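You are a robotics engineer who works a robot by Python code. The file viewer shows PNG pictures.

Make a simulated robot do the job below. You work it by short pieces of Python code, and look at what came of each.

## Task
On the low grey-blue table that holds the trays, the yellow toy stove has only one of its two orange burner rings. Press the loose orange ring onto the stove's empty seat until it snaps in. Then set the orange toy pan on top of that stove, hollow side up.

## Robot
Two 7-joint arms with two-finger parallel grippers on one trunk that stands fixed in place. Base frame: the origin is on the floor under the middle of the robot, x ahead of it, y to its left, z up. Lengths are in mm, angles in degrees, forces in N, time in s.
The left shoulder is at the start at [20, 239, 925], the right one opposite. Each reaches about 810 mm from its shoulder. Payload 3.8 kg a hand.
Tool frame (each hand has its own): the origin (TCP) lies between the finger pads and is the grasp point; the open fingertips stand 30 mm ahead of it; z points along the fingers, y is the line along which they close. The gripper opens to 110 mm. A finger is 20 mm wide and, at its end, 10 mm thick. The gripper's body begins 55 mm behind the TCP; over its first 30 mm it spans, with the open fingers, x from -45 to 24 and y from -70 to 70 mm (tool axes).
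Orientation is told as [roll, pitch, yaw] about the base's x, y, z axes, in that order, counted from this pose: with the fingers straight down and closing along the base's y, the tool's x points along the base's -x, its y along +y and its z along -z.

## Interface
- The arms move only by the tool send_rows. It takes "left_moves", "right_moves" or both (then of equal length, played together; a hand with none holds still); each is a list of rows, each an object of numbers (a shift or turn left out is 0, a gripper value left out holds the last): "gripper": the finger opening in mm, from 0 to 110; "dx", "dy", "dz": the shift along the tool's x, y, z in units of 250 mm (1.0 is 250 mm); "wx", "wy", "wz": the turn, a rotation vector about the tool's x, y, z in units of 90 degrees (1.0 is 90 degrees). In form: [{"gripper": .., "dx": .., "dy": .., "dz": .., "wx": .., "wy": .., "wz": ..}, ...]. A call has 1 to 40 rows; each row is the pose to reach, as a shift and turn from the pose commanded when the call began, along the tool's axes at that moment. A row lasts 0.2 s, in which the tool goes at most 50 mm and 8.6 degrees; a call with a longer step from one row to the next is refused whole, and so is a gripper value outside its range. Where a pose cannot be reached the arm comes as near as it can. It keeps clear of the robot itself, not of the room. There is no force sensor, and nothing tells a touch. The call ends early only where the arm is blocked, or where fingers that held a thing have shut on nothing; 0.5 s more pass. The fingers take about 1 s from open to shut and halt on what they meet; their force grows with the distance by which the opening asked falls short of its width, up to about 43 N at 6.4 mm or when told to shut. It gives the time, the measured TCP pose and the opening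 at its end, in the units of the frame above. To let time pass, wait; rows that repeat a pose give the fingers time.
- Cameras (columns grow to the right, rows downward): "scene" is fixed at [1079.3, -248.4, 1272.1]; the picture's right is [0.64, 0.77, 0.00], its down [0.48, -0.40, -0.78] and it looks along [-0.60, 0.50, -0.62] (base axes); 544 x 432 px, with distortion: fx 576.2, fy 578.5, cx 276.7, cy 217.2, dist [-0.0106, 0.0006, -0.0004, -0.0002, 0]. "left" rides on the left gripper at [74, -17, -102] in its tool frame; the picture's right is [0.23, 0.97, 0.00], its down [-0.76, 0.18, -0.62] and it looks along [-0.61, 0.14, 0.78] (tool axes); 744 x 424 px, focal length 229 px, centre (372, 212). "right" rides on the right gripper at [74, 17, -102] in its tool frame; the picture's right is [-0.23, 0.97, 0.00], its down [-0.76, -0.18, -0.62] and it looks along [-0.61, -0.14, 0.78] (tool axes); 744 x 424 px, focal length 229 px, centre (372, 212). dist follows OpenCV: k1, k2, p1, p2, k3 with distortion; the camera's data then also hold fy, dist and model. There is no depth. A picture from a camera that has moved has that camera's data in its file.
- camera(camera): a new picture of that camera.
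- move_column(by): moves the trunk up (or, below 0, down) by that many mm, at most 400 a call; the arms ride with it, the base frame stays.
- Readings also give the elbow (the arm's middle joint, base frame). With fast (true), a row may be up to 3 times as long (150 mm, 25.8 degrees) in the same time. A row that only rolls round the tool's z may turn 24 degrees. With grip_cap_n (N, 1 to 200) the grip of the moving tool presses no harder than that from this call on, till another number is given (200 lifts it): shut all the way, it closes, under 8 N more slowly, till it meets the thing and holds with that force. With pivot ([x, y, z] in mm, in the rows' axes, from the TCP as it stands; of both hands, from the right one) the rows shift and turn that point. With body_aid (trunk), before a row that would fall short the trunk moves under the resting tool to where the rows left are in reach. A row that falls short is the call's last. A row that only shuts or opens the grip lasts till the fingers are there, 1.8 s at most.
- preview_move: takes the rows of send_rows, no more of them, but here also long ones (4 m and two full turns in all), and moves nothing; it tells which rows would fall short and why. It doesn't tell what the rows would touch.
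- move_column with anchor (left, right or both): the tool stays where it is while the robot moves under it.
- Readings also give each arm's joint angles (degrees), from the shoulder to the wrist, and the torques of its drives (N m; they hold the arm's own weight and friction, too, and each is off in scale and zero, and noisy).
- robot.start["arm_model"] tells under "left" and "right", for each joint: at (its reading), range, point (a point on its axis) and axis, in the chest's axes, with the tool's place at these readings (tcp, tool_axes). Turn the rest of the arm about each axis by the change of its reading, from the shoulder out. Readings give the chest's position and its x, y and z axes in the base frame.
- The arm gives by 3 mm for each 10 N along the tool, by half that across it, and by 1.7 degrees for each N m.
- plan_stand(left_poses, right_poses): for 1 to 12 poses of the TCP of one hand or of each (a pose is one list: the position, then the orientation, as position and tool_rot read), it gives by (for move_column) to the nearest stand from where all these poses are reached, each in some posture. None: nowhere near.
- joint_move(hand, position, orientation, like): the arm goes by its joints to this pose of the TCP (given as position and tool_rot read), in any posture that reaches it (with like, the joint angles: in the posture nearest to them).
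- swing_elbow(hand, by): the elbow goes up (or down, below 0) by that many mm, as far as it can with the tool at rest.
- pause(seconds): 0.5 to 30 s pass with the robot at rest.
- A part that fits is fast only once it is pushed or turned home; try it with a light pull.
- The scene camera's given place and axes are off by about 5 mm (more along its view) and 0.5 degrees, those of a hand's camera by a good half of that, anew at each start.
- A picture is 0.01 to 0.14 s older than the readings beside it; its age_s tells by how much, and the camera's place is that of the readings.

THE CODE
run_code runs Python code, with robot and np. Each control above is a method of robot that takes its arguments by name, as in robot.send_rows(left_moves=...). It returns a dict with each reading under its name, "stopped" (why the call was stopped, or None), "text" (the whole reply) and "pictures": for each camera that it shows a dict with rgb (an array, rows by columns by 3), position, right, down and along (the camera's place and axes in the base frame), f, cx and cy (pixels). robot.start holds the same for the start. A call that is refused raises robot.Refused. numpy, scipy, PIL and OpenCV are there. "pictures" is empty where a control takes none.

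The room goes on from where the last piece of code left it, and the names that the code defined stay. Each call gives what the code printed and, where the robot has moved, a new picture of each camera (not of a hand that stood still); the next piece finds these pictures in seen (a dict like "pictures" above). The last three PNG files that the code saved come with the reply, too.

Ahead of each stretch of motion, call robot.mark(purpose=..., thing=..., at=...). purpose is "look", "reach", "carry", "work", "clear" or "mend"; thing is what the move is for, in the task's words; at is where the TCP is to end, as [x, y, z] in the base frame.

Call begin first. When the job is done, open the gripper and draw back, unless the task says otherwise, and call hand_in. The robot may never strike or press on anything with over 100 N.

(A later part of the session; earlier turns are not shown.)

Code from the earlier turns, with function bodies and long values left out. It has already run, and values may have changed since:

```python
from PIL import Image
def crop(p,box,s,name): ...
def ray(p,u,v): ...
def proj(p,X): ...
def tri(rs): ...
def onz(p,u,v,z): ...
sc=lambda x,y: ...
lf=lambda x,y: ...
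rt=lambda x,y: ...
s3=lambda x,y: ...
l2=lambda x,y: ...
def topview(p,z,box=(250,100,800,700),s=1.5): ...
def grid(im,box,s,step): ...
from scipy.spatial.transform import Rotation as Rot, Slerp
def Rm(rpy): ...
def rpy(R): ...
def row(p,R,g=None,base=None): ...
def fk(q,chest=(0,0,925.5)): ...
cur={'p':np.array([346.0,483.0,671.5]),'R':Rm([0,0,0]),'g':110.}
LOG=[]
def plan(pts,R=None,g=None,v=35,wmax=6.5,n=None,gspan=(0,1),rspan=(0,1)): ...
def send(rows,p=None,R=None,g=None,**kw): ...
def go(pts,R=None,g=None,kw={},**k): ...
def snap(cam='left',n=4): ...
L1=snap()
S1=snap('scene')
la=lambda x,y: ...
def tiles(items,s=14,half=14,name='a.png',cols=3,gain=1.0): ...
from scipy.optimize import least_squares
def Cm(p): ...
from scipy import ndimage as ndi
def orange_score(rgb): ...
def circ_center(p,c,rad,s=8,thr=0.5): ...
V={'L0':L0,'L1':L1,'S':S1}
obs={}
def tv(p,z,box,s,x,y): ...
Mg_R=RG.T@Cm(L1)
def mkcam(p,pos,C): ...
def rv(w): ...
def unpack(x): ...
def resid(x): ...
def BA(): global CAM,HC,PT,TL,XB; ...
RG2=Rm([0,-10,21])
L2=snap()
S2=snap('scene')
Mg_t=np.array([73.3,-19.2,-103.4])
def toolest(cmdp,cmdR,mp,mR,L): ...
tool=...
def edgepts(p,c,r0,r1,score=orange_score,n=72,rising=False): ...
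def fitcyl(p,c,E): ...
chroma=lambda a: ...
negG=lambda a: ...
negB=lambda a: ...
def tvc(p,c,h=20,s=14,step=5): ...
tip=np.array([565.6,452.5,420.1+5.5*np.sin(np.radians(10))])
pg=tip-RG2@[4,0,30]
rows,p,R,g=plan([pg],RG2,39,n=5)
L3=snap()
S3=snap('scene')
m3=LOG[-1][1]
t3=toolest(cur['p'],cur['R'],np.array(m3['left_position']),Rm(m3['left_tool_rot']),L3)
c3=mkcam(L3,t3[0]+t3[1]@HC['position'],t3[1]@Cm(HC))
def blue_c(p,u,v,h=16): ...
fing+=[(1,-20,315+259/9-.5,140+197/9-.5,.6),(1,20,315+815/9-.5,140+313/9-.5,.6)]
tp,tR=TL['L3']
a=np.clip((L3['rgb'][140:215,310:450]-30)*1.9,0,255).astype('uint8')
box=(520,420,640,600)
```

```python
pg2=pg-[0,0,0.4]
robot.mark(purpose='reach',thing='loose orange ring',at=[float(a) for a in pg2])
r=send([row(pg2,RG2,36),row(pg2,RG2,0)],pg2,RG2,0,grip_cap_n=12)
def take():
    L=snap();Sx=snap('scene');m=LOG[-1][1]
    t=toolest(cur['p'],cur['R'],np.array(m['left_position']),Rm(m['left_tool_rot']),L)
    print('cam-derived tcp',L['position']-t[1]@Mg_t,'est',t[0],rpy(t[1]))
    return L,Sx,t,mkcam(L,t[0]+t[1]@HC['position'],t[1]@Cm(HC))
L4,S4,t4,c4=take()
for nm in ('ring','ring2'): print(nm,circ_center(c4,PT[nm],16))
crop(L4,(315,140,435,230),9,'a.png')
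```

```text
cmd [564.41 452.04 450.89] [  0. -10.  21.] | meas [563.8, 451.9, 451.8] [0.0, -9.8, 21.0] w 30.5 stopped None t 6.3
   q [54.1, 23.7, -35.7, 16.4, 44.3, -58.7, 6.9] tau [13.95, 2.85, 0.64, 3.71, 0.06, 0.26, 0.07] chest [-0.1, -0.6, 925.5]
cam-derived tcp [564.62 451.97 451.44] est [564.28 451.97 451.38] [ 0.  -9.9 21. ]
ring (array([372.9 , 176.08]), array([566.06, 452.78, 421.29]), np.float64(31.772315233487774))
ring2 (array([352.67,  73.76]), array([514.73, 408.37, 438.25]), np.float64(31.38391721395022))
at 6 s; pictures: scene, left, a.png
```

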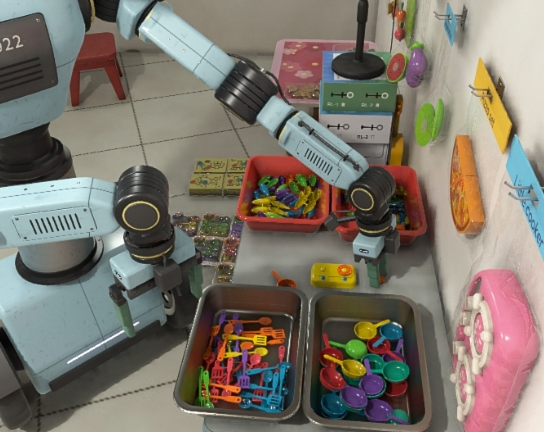

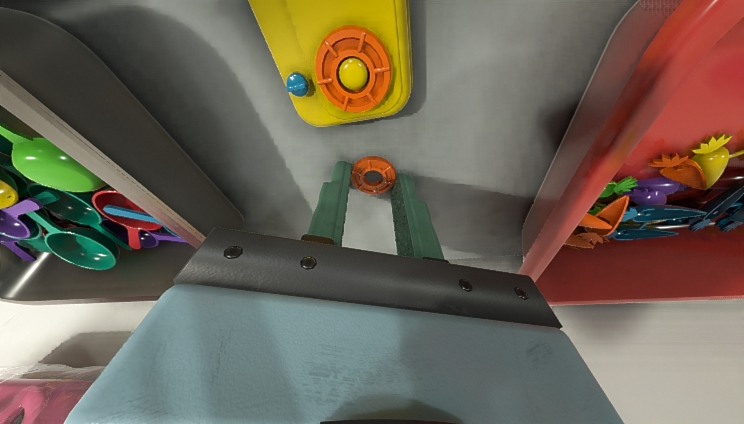

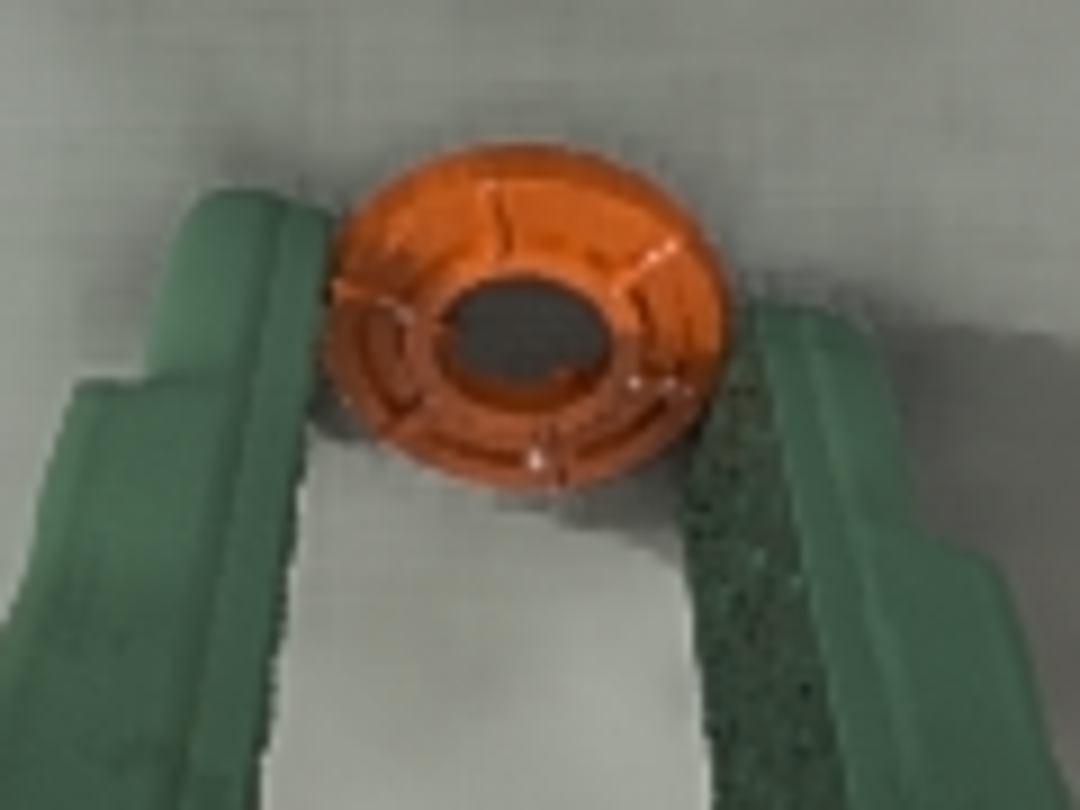

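```python
ringT=np.array([3.3,0.1,29.8])
RP=Rm([0,-10,-45])
peg=np.array([483.2,377.15,438.25])   # ring mid-height when home
home=peg-RP@ringT
hov=home+[0,0,7.5]
rows,p,R,g=plan([cur['p']+[-2,-1,20],[535,425,496],hov+[4,4,16],hov],RP,None,n=16,rspan=(0.08,0.95))
print(home,len(rows),robot.preview_move(left_moves=rows)['text'])
Rs=[Rot.from_rotvec([q['wx']*90,q['wy']*90,q['wz']*90],degrees=True) for q in rows]
print([round(np.degrees((a.inv()*b).magnitude()),1) for a,b in zip([Rot.identity()]+Rs,Rs)])
for q,rr in zip(rows,Rs): print(cur['p']+cur['R']@(np.array([q['dx'],q['dy'],q['dz']])*250+rr.apply(ringT)))
robot.mark(purpose='carry',thing='loose orange ring',at=[float(a) for a in home])
r=send(rows,p,R,g)
L5,S5,t5,c5=take()
crop(L5,(305,115,485,235),6,'a.png')
crop(S5,(295,235,375,300),13,'b.png')
```

```text
[481.77 378.44 468.17] 16 every row is in reach
[np.float64(0.0), np.float64(0.0), np.float64(0.9), np.float64(4.9), np.float64(5.7), np.float64(6.4), np.float64(6.9), np.float64(7.1), np.float64(7.1), np.float64(6.9), np.float64(6.4), np.float64(5.7), np.float64(4.9), np.float64(3.2), np.float64(0.0), np.float64(0.0)]
[566.16 452.82 422.84]
[565.92 452.71 428.03]
[565.14 452.29 435.48]
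[563.63 451.23 443.18]
[558.95 446.75 451.7 ]
[550.7  438.44 460.1 ]
[540.73 428.52 465.51]
[530.78 419.26 466.02]
[518.9  408.84 465.66]
[506.9  398.52 464.95]
[496.81 389.83 463.9 ]
[489.87 383.69 462.61]
[486.23 380.22 460.41]
[484.3  378.31 453.36]
[483.43 377.41 447.67]
[483.2  377.15 445.75]
cmd [481.77 378.44 475.67] [  0. -10. -45.] | meas [483.7, 379.5, 476.5] [0.1, -10.1, -44.9] w 30.5 stopped None t 9.9
   q [32.4, 43.9, -40.9, 72.2, 59.0, -71.9, -32.3] tau [10.9, 6.49, 5.01, 3.82, 0.13, 0.14, 0.12] chest [0.1, -0.5, 925.4]
cam-derived tcp [484.65 376.82 475.86] est [483.37 378.25 476.01] [  0.03 -10.1  -44.89]
at 10 s; pictures: scene, left, a.png, b.png
```

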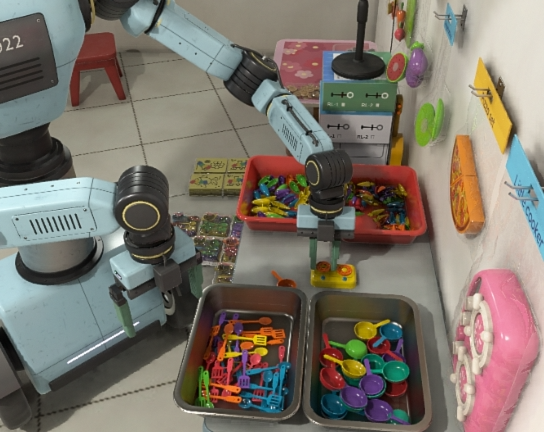

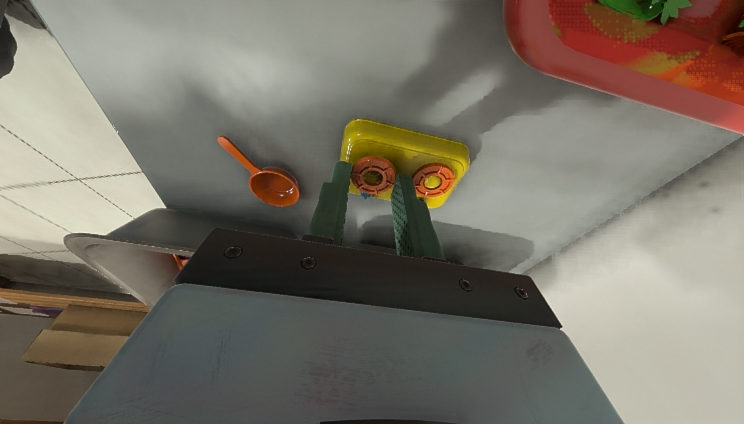

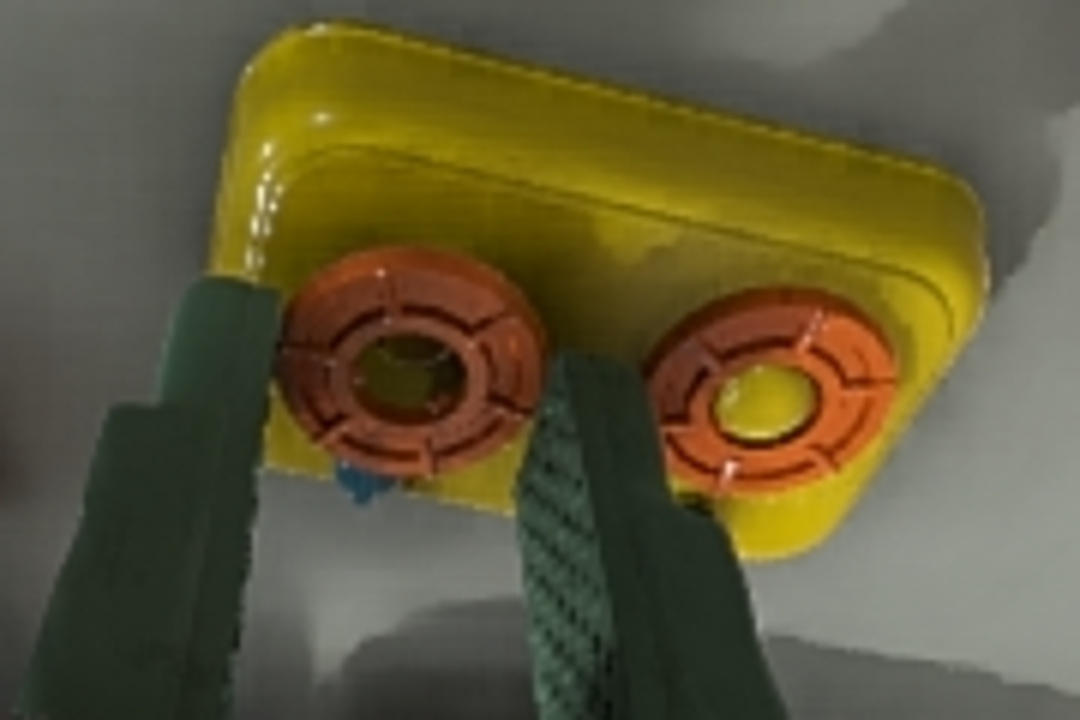

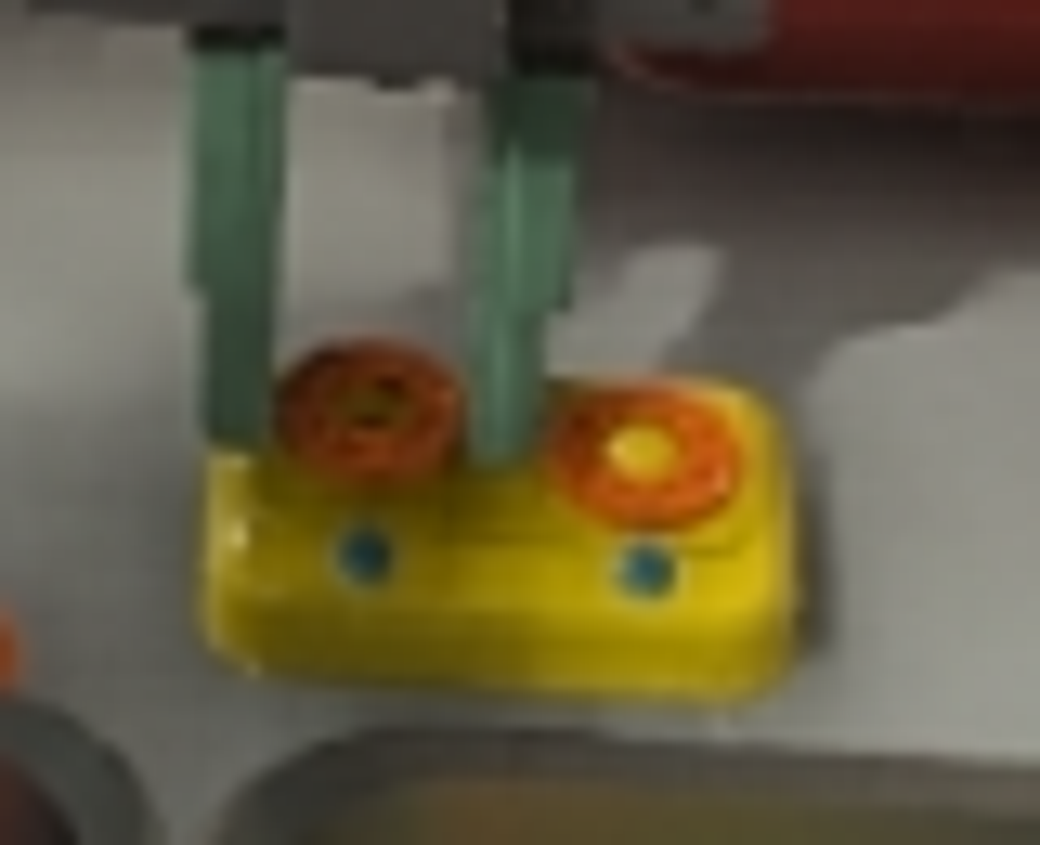

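```python
def fitcyl2(p,c,E,r=None,t=3.0):
    d=(np.array(c)-p['position']);sh_=d[:2]/-d[2]
    def f(x):
        q=E[:,:2]-x[:2];tt=np.clip(q@sh_/(sh_@sh_),-t/2,t/2)
        return np.linalg.norm(q-tt[:,None]*sh_,axis=1)-(x[2] if r is None else r)*(1+tt/-d[2])
    s=least_squares(f,[c[0],c[1],15],loss='cauchy',f_scale=.25);return s.x,float(np.median(abs(s.fun)))
def locring(p,c,t=2.5):
    c=np.array(c,float)
    for i in range(3):
        x,e=fitcyl2(p,c,edgepts(p,c,13,20),t=t);c[:2]=x[:2]
    return c,x[2],e
held=t5[0]+t5[1]@ringT
cs5=dict(CAM['S'],rgb=S5['rgb'])
print('pred held',held)
for nm,c in (('held',held),('ring2',PT['ring2'])):
    a=locring(c5,c);b=locring(cs5,c);print(nm,a,b)
    print('   tri',tri([ray(c5,*proj(c5,a[0])[0]),ray(cs5,*proj(cs5,b[0])[0])]), proj(c5,a[0]))
a=locring(c4,t4[0]+t4[1]@ringT);print(a,proj(c4,a[0]))
for k in ('L1','L2','L3'): print(k,locring(CAM[k],PT['ring2']),locring(CAM[k],PT['ring']))
box=(452,345,542,440)
Image.fromarray(np.hstack([grid(topview(q,436.5,box,6),box,6,10) for q in (CAM['L1'],dict(c5,rgb=np.clip(c5['rgb']*1.3,0,255)))])).save('a.png')
Image.fromarray(np.hstack([tvc(dict(c5,rgb=np.clip(c5['rgb']*1.8,0,255)),peg+[0,0,1]),tvc(c5,PT['ring2']+[0,0,1])])).save('b.png')
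```

```text
pred held [484.85 376.94 446.09]
held (array([484.71, 376.95, 446.09]), np.float64(15.364354787063066), 0.13888039370568173) (array([484.58, 376.14, 446.09]), np.float64(14.96894356892254), 0.29024535319218536)
   tri (array([484.62, 376.6 , 445.86]), [0.3, 0.3]) [[372.81 176.  ]]
ring2 (array([515.51, 408.13, 438.25]), np.float64(15.24911227760583), 0.13199382277089722) (array([513.63, 408.1 , 438.25]), np.float64(15.38466137538606), 0.16492111727210368)
   tri (array([514.37, 407.93, 439.11]), [0.5, 0.5]) [[431.72 180.91]]
(array([566.01, 452.57, 421.45]), np.float64(15.325106251884707), 0.08811843656147023) [[372.69 176.05]]
L1 (array([514.14, 408.23, 438.25]), np.float64(15.21630111615355), 0.06340596569408774) (array([565.69, 452.66, 421.29]), np.float64(15.090747635854902), 0.1465329203124277)
L2 (array([514.06, 408.25, 438.25]), np.float64(15.319704260678213), 0.06303828793010524) (array([565.37, 452.49, 421.29]), np.float64(15.237360792757759), 0.08242362156806138)
L3 (array([513.99, 408.2 , 438.25]), np.float64(15.372978995197883), 0.07025791191016939) (array([565.46, 452.52, 421.29]), np.float64(15.32097577868704), 0.09593532057866927)
at 10 s; pictures: a.png, b.png
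```

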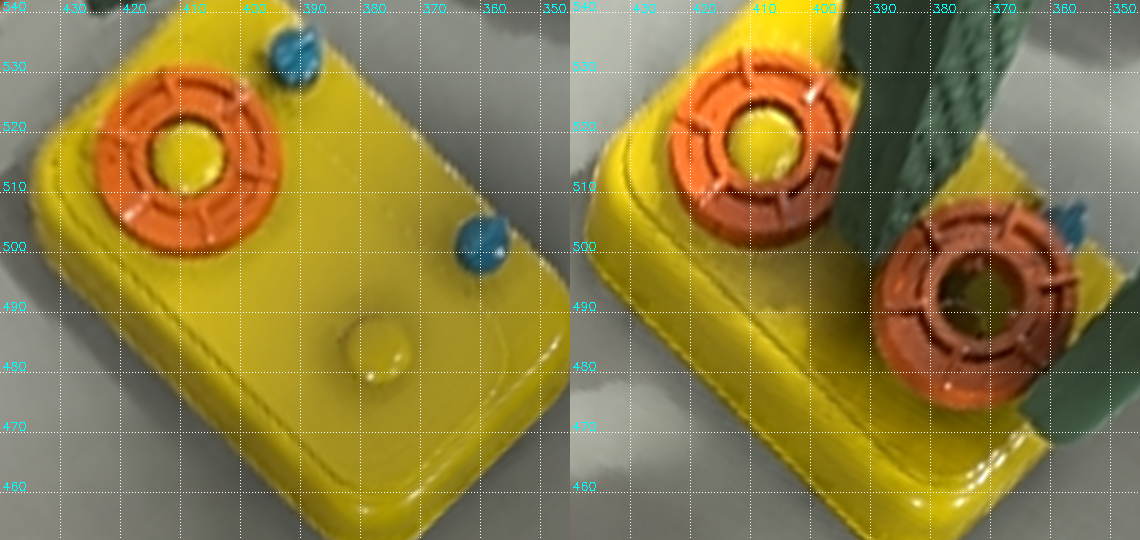

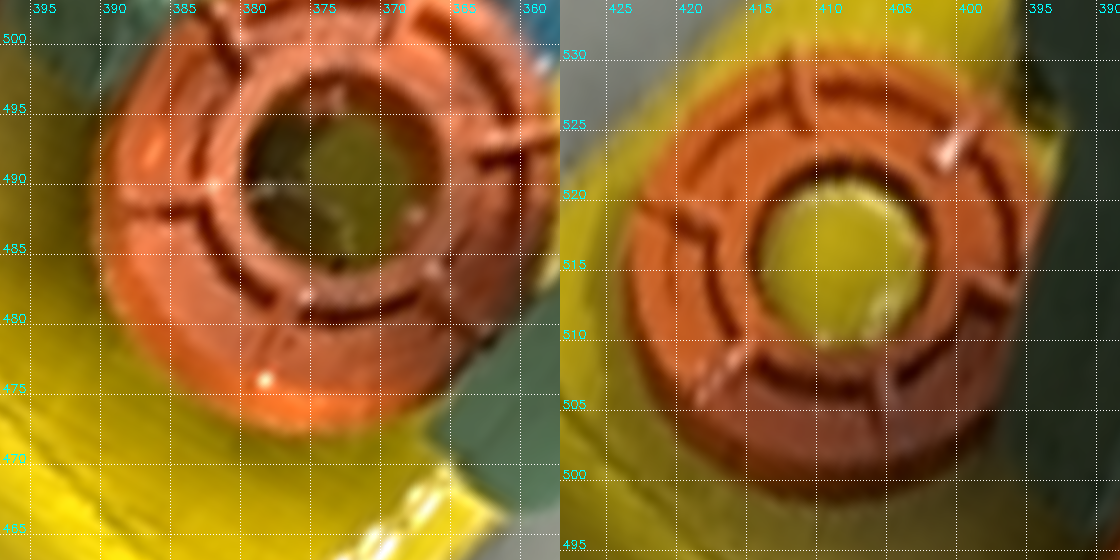

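```python
h0=cur['p'].copy()
home=h0+[-1.15,0.45,-7.0]
robot.mark(purpose='carry',thing='loose orange ring',at=[float(a) for a in home])
rows=[row(h0+[-0.8,0.3,-1],RP),row(h0+[-1.15,0.45,-2.5],RP),row(h0+[-1.15,0.45,-4.2],RP),row(h0+[-1.15,0.45,-5.8],RP),row(home,RP)]
r=send(rows,home)
L6,S6,t6,c6=take()
def rel(c,t,Sx):
    cs=dict(CAM['S'],rgb=Sx['rgb']);out={}
    for nm,c0 in (('held',t[0]+t[1]@ringT),('ring2',PT['ring2'])):
        a=locring(c,c0);b=locring(cs,c0)
        X,e=tri([ray(c,*proj(c,a[0])[0]),ray(cs,*proj(cs,b[0])[0])]);out[nm]=X
        print(nm,X,e,'px',proj(c,a[0])[0],proj(cs,b[0])[0])
    print('held-ring2',out['held']-out['ring2'])
rel(c6,t6,S6)
crop(L6,(305,115,485,235),6,'a.png')
crop(S6,(295,235,375,300),13,'b.png')
```

```text
cmd [480.62 378.89 468.67] [  0. -10. -45.] | meas [480.3, 379.6, 469.5] [0.0, -10.1, -44.7] w 30.5 stopped None t 11.2
   q [32.0, 43.5, -40.9, 71.3, 58.8, -71.0, -32.8] tau [11.14, 5.6, 4.45, 3.42, 0.06, 0.11, 0.09] chest [0.0, -0.5, 925.4]
cam-derived tcp [481.94 379.56 468.61] est [480.95 379.35 468.93] [ -0.01 -10.14 -44.79]
held [482.27 377.78 439.  ] [0.1, 0.1] px [372.66 176.13] [322.69 267.72]
ring2 [513.08 408.23 438.48] [0.2, 0.2] px [431.99 188.34] [343.68 269.15]
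held-ring2 [-30.81 -30.45   0.52]
at 11 s; pictures: scene, left, a.png, b.png
```

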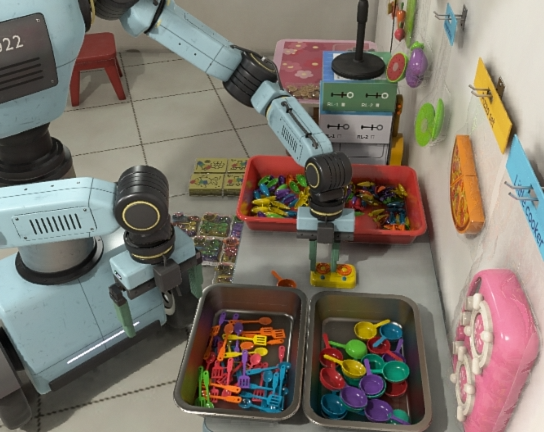

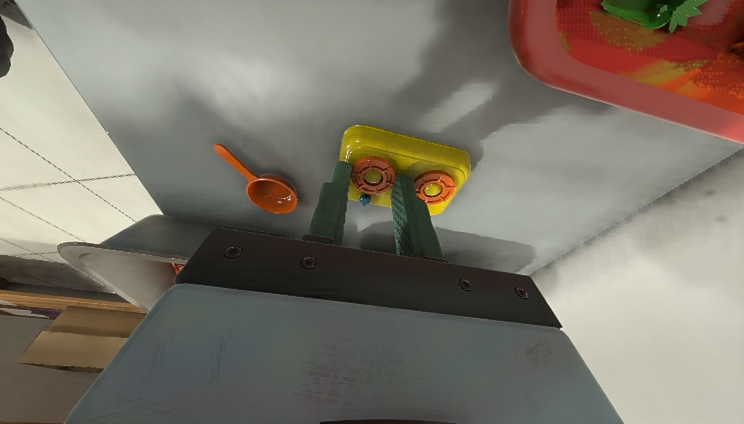

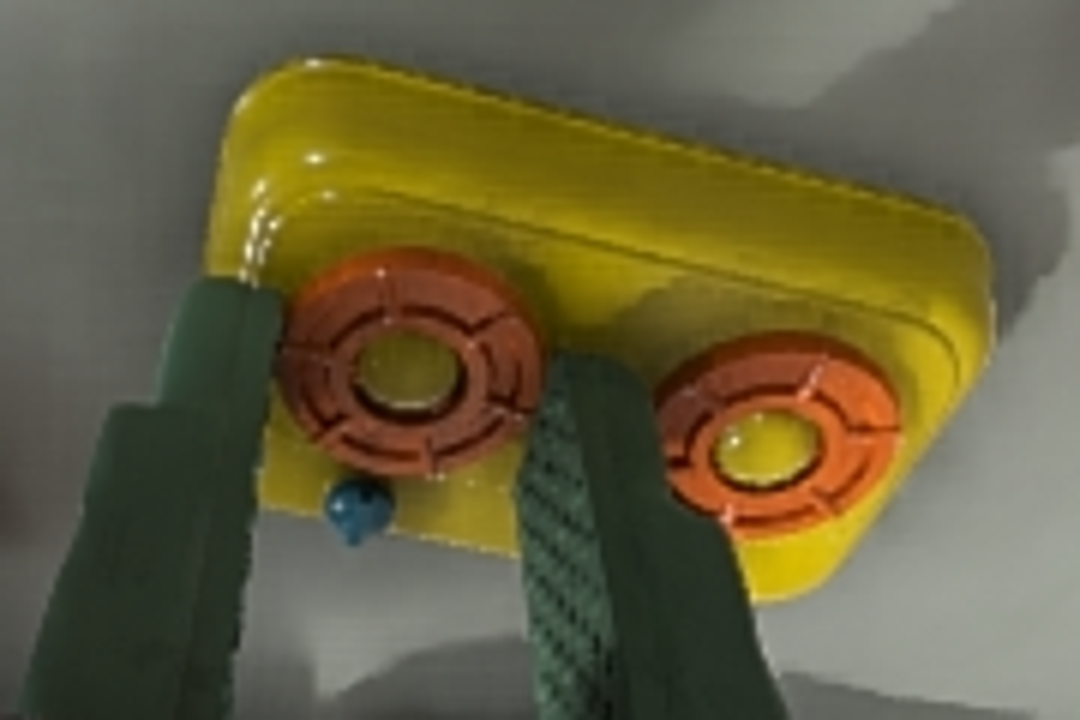

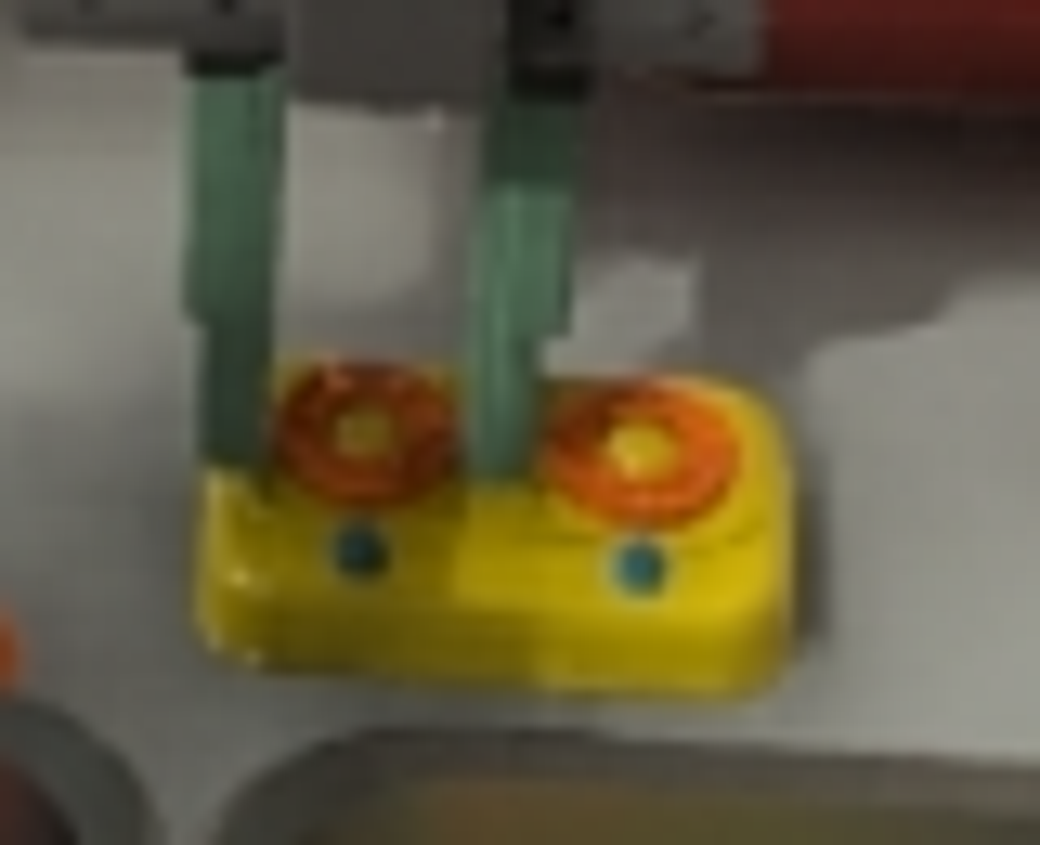

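```python
pr=home+[0,0,-5.5]
robot.mark(purpose='work',thing='orange ring on the stove seat',at=[float(a) for a in home+[0,0,-1]])
rows=[row(home+[0,0,-d],RP) for d in (1.2,2.8,4.4,5.5)]
r=send(rows,pr)
L7,S7,t7,c7=take()
def take_meas(L):
    m=LOG[-1][1];mp=np.array(m['left_position']);mR=Rm(m['left_tool_rot'])
    R=Rot.from_matrix([mR,Cm(L)@Mg_R.T]).mean().as_matrix();t=((mp+L['position']-R@Mg_t)/2,R)
    return t,mkcam(L,t[0]+t[1]@HC['position'],t[1]@Cm(HC))
t7,c7=take_meas(L7)
rel(c7,t7,S7)
crop(L7,(305,115,485,235),6,'a.png')
crop(S7,(295,235,375,300),13,'b.png')
```

```text
cmd [480.62 378.89 463.17] [  0. -10. -45.] | meas [480.1, 379.5, 469.0] [0.0, -10.2, -44.7] w 30.5 stopped None t 12.0
   q [32.0, 43.3, -40.9, 70.8, 58.8, -70.8, -33.0] tau [8.45, 4.51, 2.7, 1.7, -0.34, 0.52, 0.04] chest [-1.1, -1.0, 925.1]
cam-derived tcp [483.49 378.55 468.06] est [481.4  378.98 466.74] [ -0.01 -10.17 -44.77]
held [483.09 377.47 438.85] [0.2, 0.2] px [372.64 176.15] [322.82 268.06]
ring2 [513.99 408.05 439.06] [0.3, 0.3] px [432.54 189.24] [343.87 269.25]
held-ring2 [-30.9  -30.58  -0.2 ]
at 12 s; pictures: scene, a.png, b.png
```

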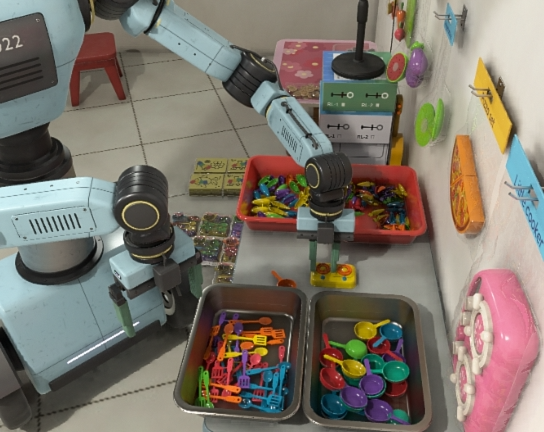

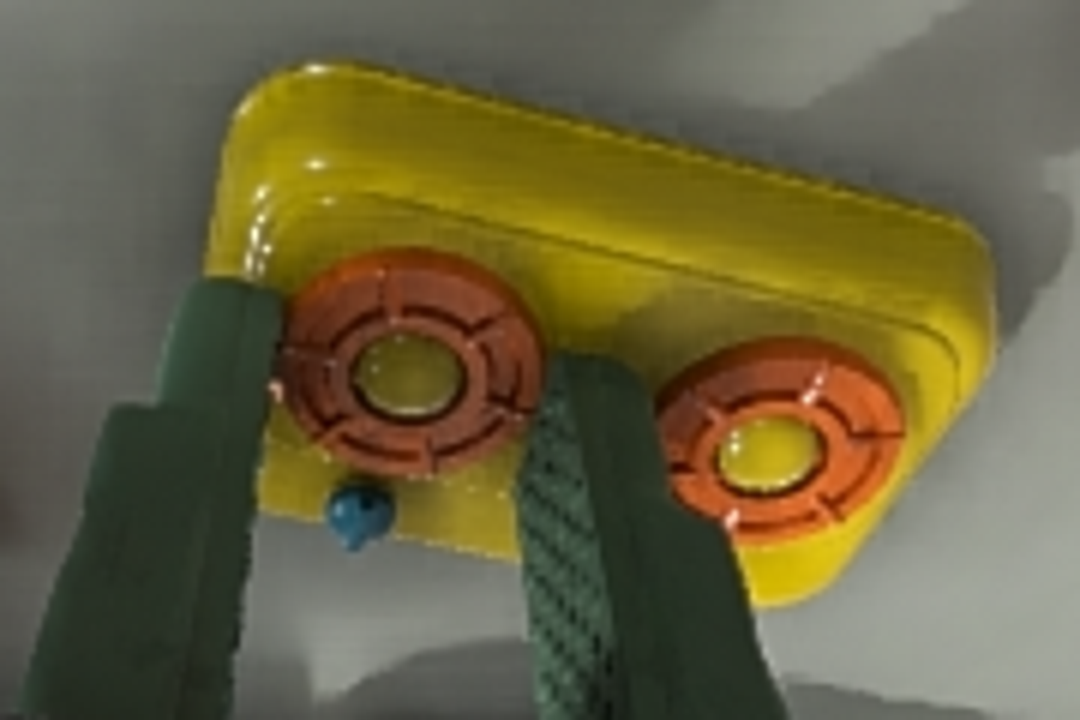

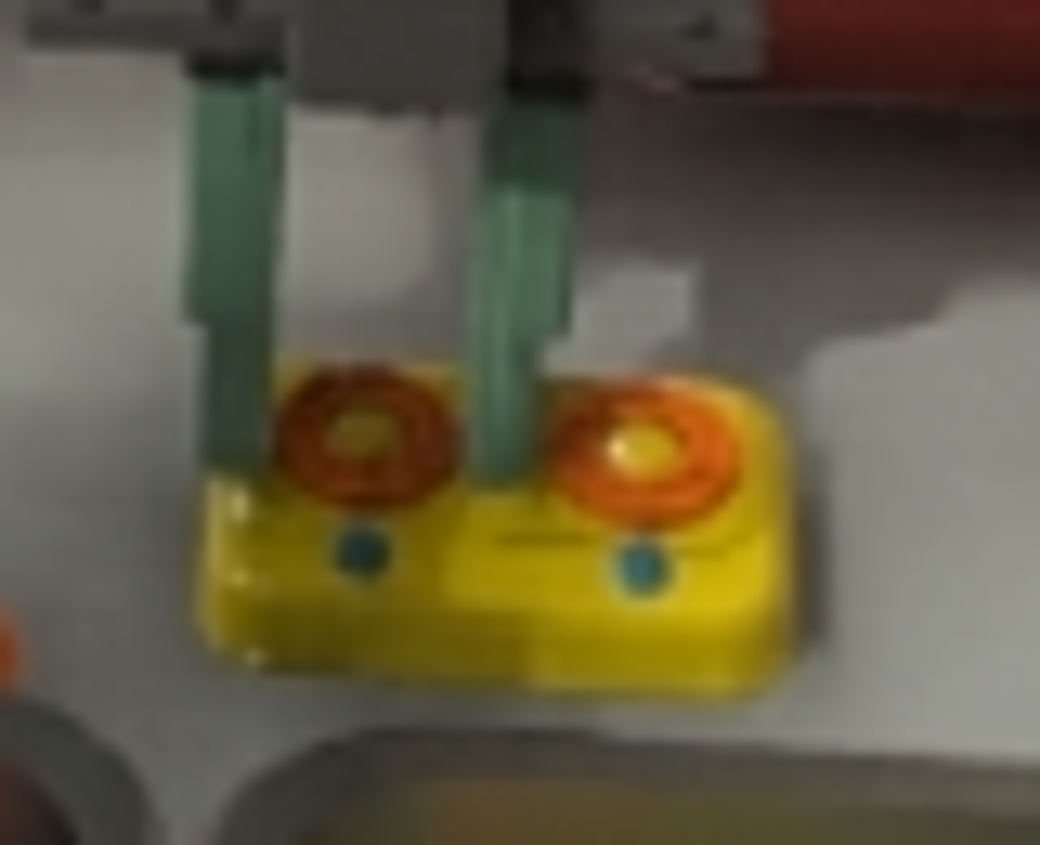

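```python
def force(m,m0):
    q=np.array(m['left_joint angles']);J=[]
    for i in range(7):
        dq=q.copy();dq[i]+=.01;a=fk(dq);b=fk(q)
        J.append(((a[0]+a[1]@ringT)-(b[0]+b[1]@ringT))/np.radians(.01)/1000)
    dt=np.array(m['left_joint torques'])-m0['left_joint torques']
    return np.linalg.lstsq(np.array(J),dt,rcond=None)[0]
print(force(LOG[-1][1],LOG[-3][1]),force(LOG[-2][1],LOG[-3][1]))
z=439.9
Image.fromarray(np.hstack([tvc(dict(c7,rgb=np.clip(c7['rgb']*1.5,0,255)),np.r_[locring(c7,[483,377.4,438.9])[0][:2],z+.5]),tvc(c7,np.r_[locring(c7,[514,408,438.9])[0][:2],z+.5])])).save('a.png')
```

```text
[  5.51   0.01 -12.17] [ 1.93 -0.5  -2.37]
at 12 s; pictures: a.png
```

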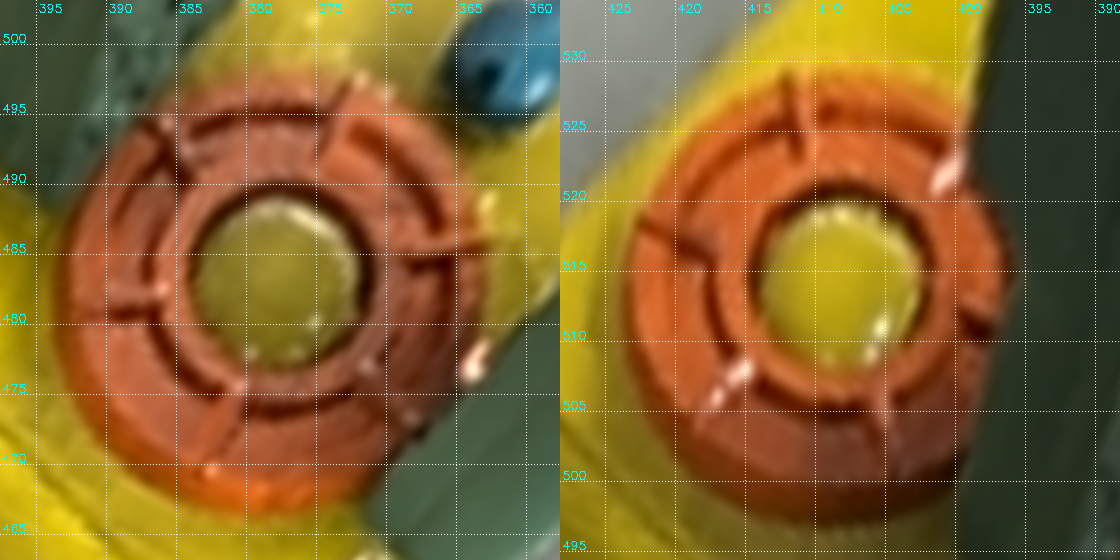

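```python
pull=home+[0,0,2.6]
robot.mark(purpose='work',thing='orange ring on the stove seat',at=[float(a) for a in pull])
rows=[row(home+[0,0,d],RP) for d in (-7.2,-8.5,-6,-2,1,2.6)]
r=send(rows,pull)
L8,S8,t8,c8=take()
rel(c8,t8,S8)
print(force(LOG[-1][1],LOG[-4][1]))
crop(L8,(305,115,485,235),6,'a.png')
crop(S8,(295,235,375,300),13,'b.png')
```

```text
cmd [480.62 378.89 471.27] [  0. -10. -45.] | meas [479.7, 377.9, 469.7] [-0.1, -10.2, -44.9] w 30.5 stopped None t 13.4
   q [31.9, 43.6, -40.9, 71.7, 58.8, -71.2, -32.6] tau [10.94, 6.43, 5.08, 3.84, 0.1, 0.06, 0.12] chest [0.1, 0.3, 925.5]
cam-derived tcp [482.52 377.63 468.98] est [480.95 378.14 469.98] [ -0.06 -10.13 -44.84]
held [482.24 376.72 440.3 ] [0.0, 0.0] px [372.63 176.21] [322.41 267.49]
ring2 [513.34 407.22 440.45] [0.0, 0.0] px [432.44 189.32] [343.56 268.73]
held-ring2 [-31.11 -30.5   -0.15]
[-0.08 -0.07  0.18]
at 13 s; pictures: scene, a.png, b.png
```

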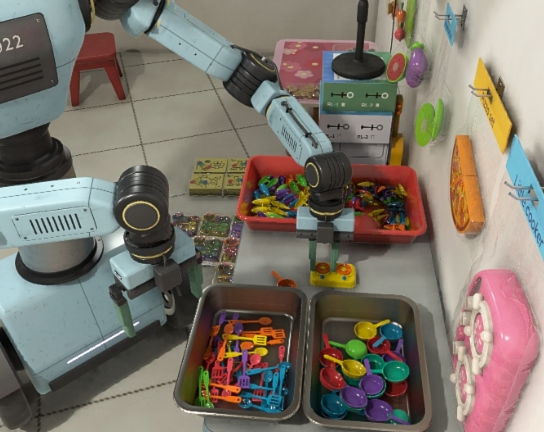

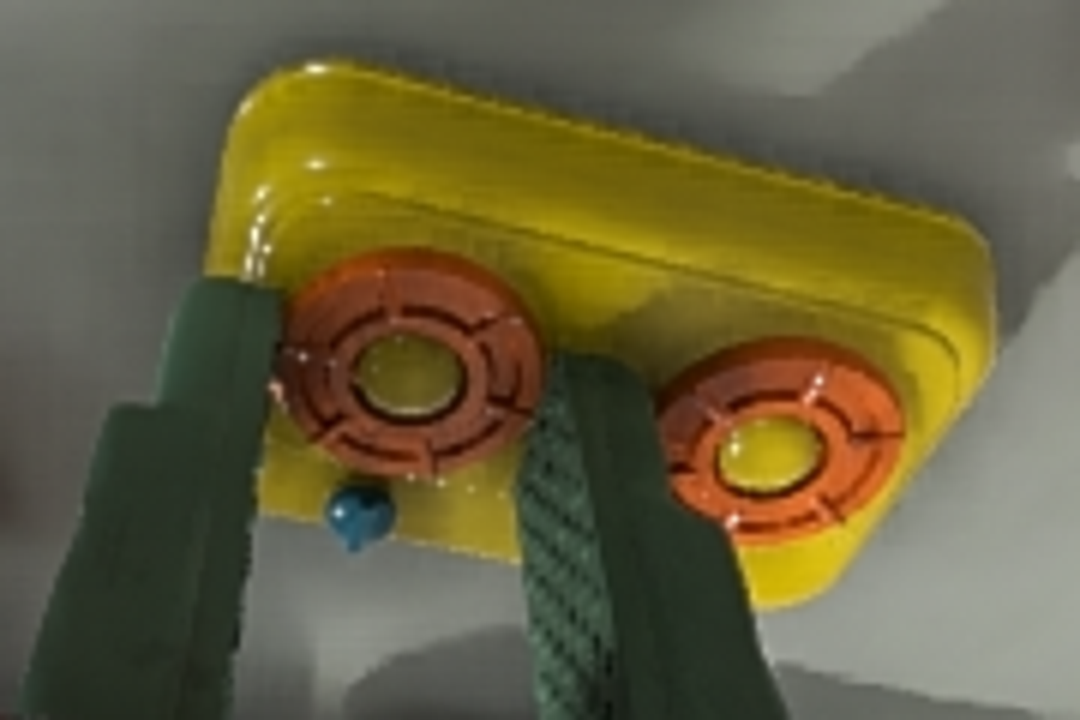

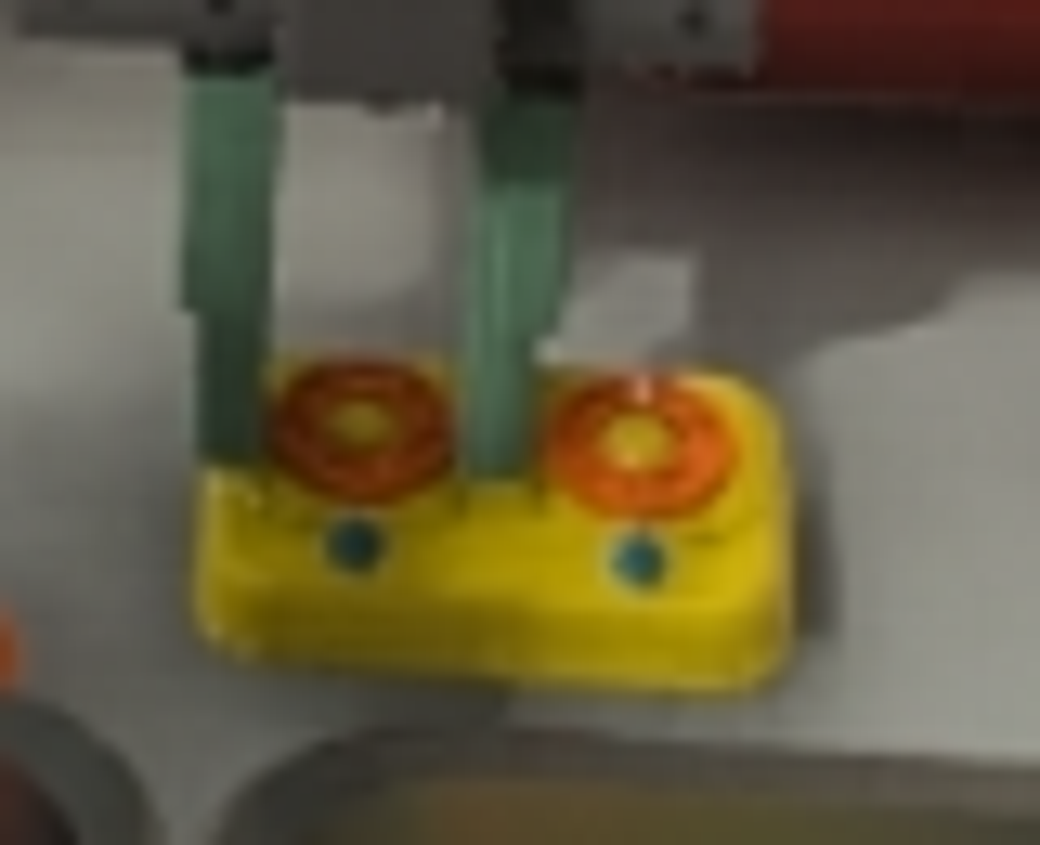

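```python
crop(L8,(205,135,310,222),10,'a.png')
box=(410,255,500,330)
for z,nm in ((430,'b.png'),):
    Image.fromarray(np.vstack([np.hstack([grid(topview(q,z,box,6),box,6,10) for q in (CAM['L0'],c5)]),np.hstack([grid(topview(q,z,box,6),box,6,10) for q in (CAM['S'],c8)])])).save(nm)
box=(380,150,600,400)
Image.fromarray(np.hstack([grid(topview(q,470,box,2.4),box,2.4,20) for q in (CAM['L0'],CAM['S'])])).save('c.png')
```

```text
at 13 s; pictures: a.png, b.png, c.png
```

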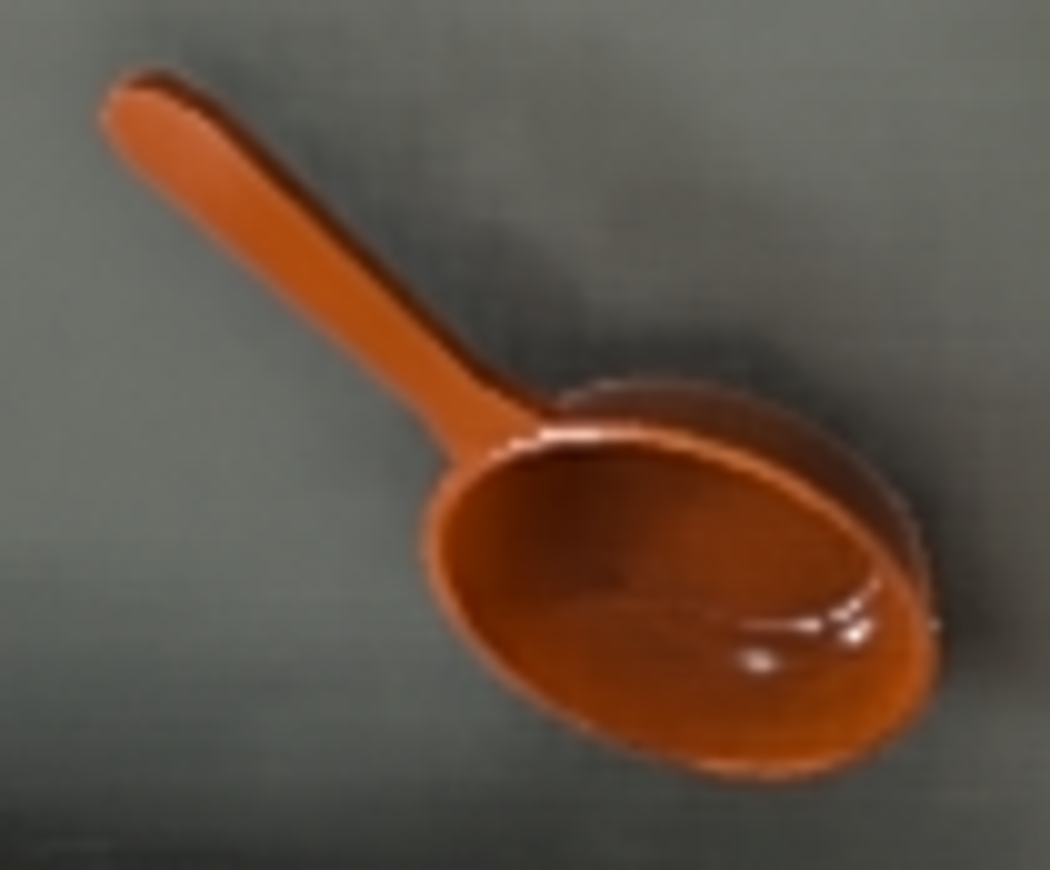

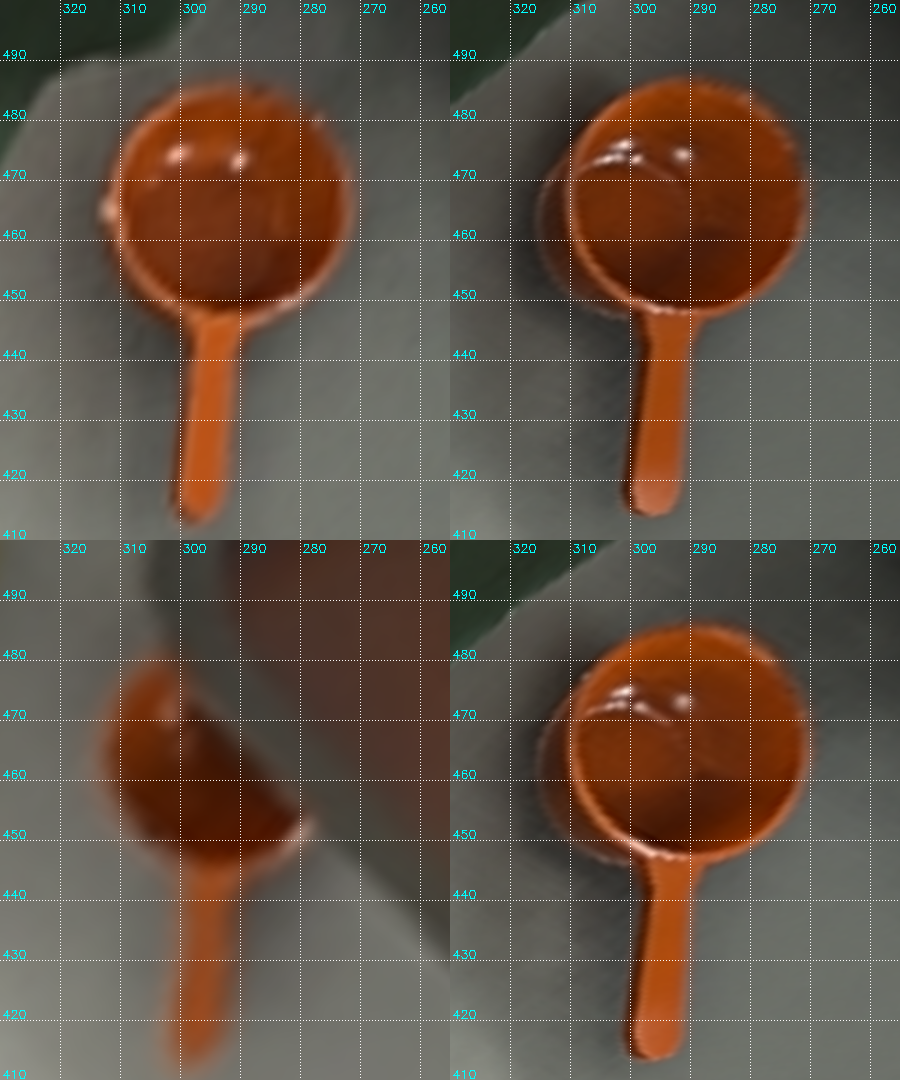

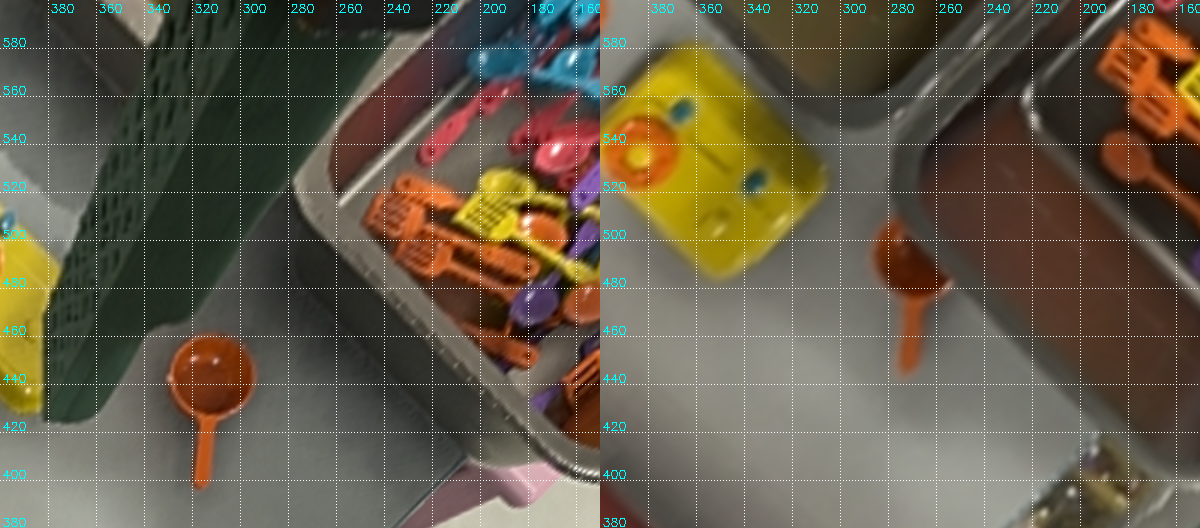

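```python
dn=home+[0,0,-0.3]
robot.mark(purpose='clear',thing='orange ring on the stove seat',at=[float(a) for a in dn])
r=send([row(home+[0,0,1],RP),row(dn,RP),row(dn,RP,34)],dn,RP,34)
if r['stopped'] is None and r['left_width']>32.5:
    RV=Rm([0,0,-45])
    pan=np.array([465.2,292.6,453.8])
    rows,p,R,g=plan([dn+[0,0,14],[473,336,492],pan+[0,0,24],pan],RV,56,n=12,gspan=(0.25,0.7),rspan=(0.12,0.85))
    print(robot.preview_move(left_moves=rows)['text'])
    for q in rows: print(cur['p']+cur['R']@(np.array([q['dx'],q['dy'],q['dz']])*250),round(q['gripper'],1))
    robot.mark(purpose='reach',thing='orange toy pan',at=[float(a) for a in pan])
    r=send(rows,p,R,g)
L9,S9,t9,c9=take()
crop(L9,(295,105,535,235),5,'a.png')
crop(S9,(255,230,375,305),9,'b.png')
```

```text
cmd [480.62 378.89 468.37] [  0. -10. -45.] | meas [481.1, 378.4, 468.3] [-0.1, -10.0, -44.8] w 34.6 stopped None t 14.1
   q [31.9, 43.5, -40.9, 71.3, 58.7, -71.0, -32.7] tau [11.22, 5.62, 4.86, 3.61, 0.12, 0.12, 0.09] chest [0.1, 0.3, 925.6]
every row is in reach
[480.62 378.89 471.45] 34.0
[480.62 378.89 479.34] 34.0
[480.35 377.37 484.7 ] 34.0
[478.35 366.11 488.73] 38.1
[475.02 347.35 491.45] 42.1
[471.9  329.85 491.7 ] 46.2
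[468.4  310.39 488.22] 50.3
[465.78 295.81 482.3 ] 54.4
[465.2  292.6  475.43] 56.0
[465.2  292.6  465.32] 56.0
[465.2  292.6  456.94] 56.0
[465.2 292.6 453.8] 56.0
cmd [465.2 292.6 453.8] [  0.   0. -45.] | meas [465.4, 292.1, 451.9] [0.0, 0.1, -45.1] w 57.1 stopped None t 16.9
   q [34.8, 34.5, -48.5, 74.4, 48.3, -81.3, -18.6] tau [11.42, 2.98, 4.38, 4.19, 0.0, -0.02, 0.1] chest [0.1, 0.3, 925.6]
cam-derived tcp [466.48 292.4  451.43] est [465.69 292.37 452.38] [ -0.04   0.04 -45.04]
at 17 s; pictures: scene, left, a.png, b.png
```

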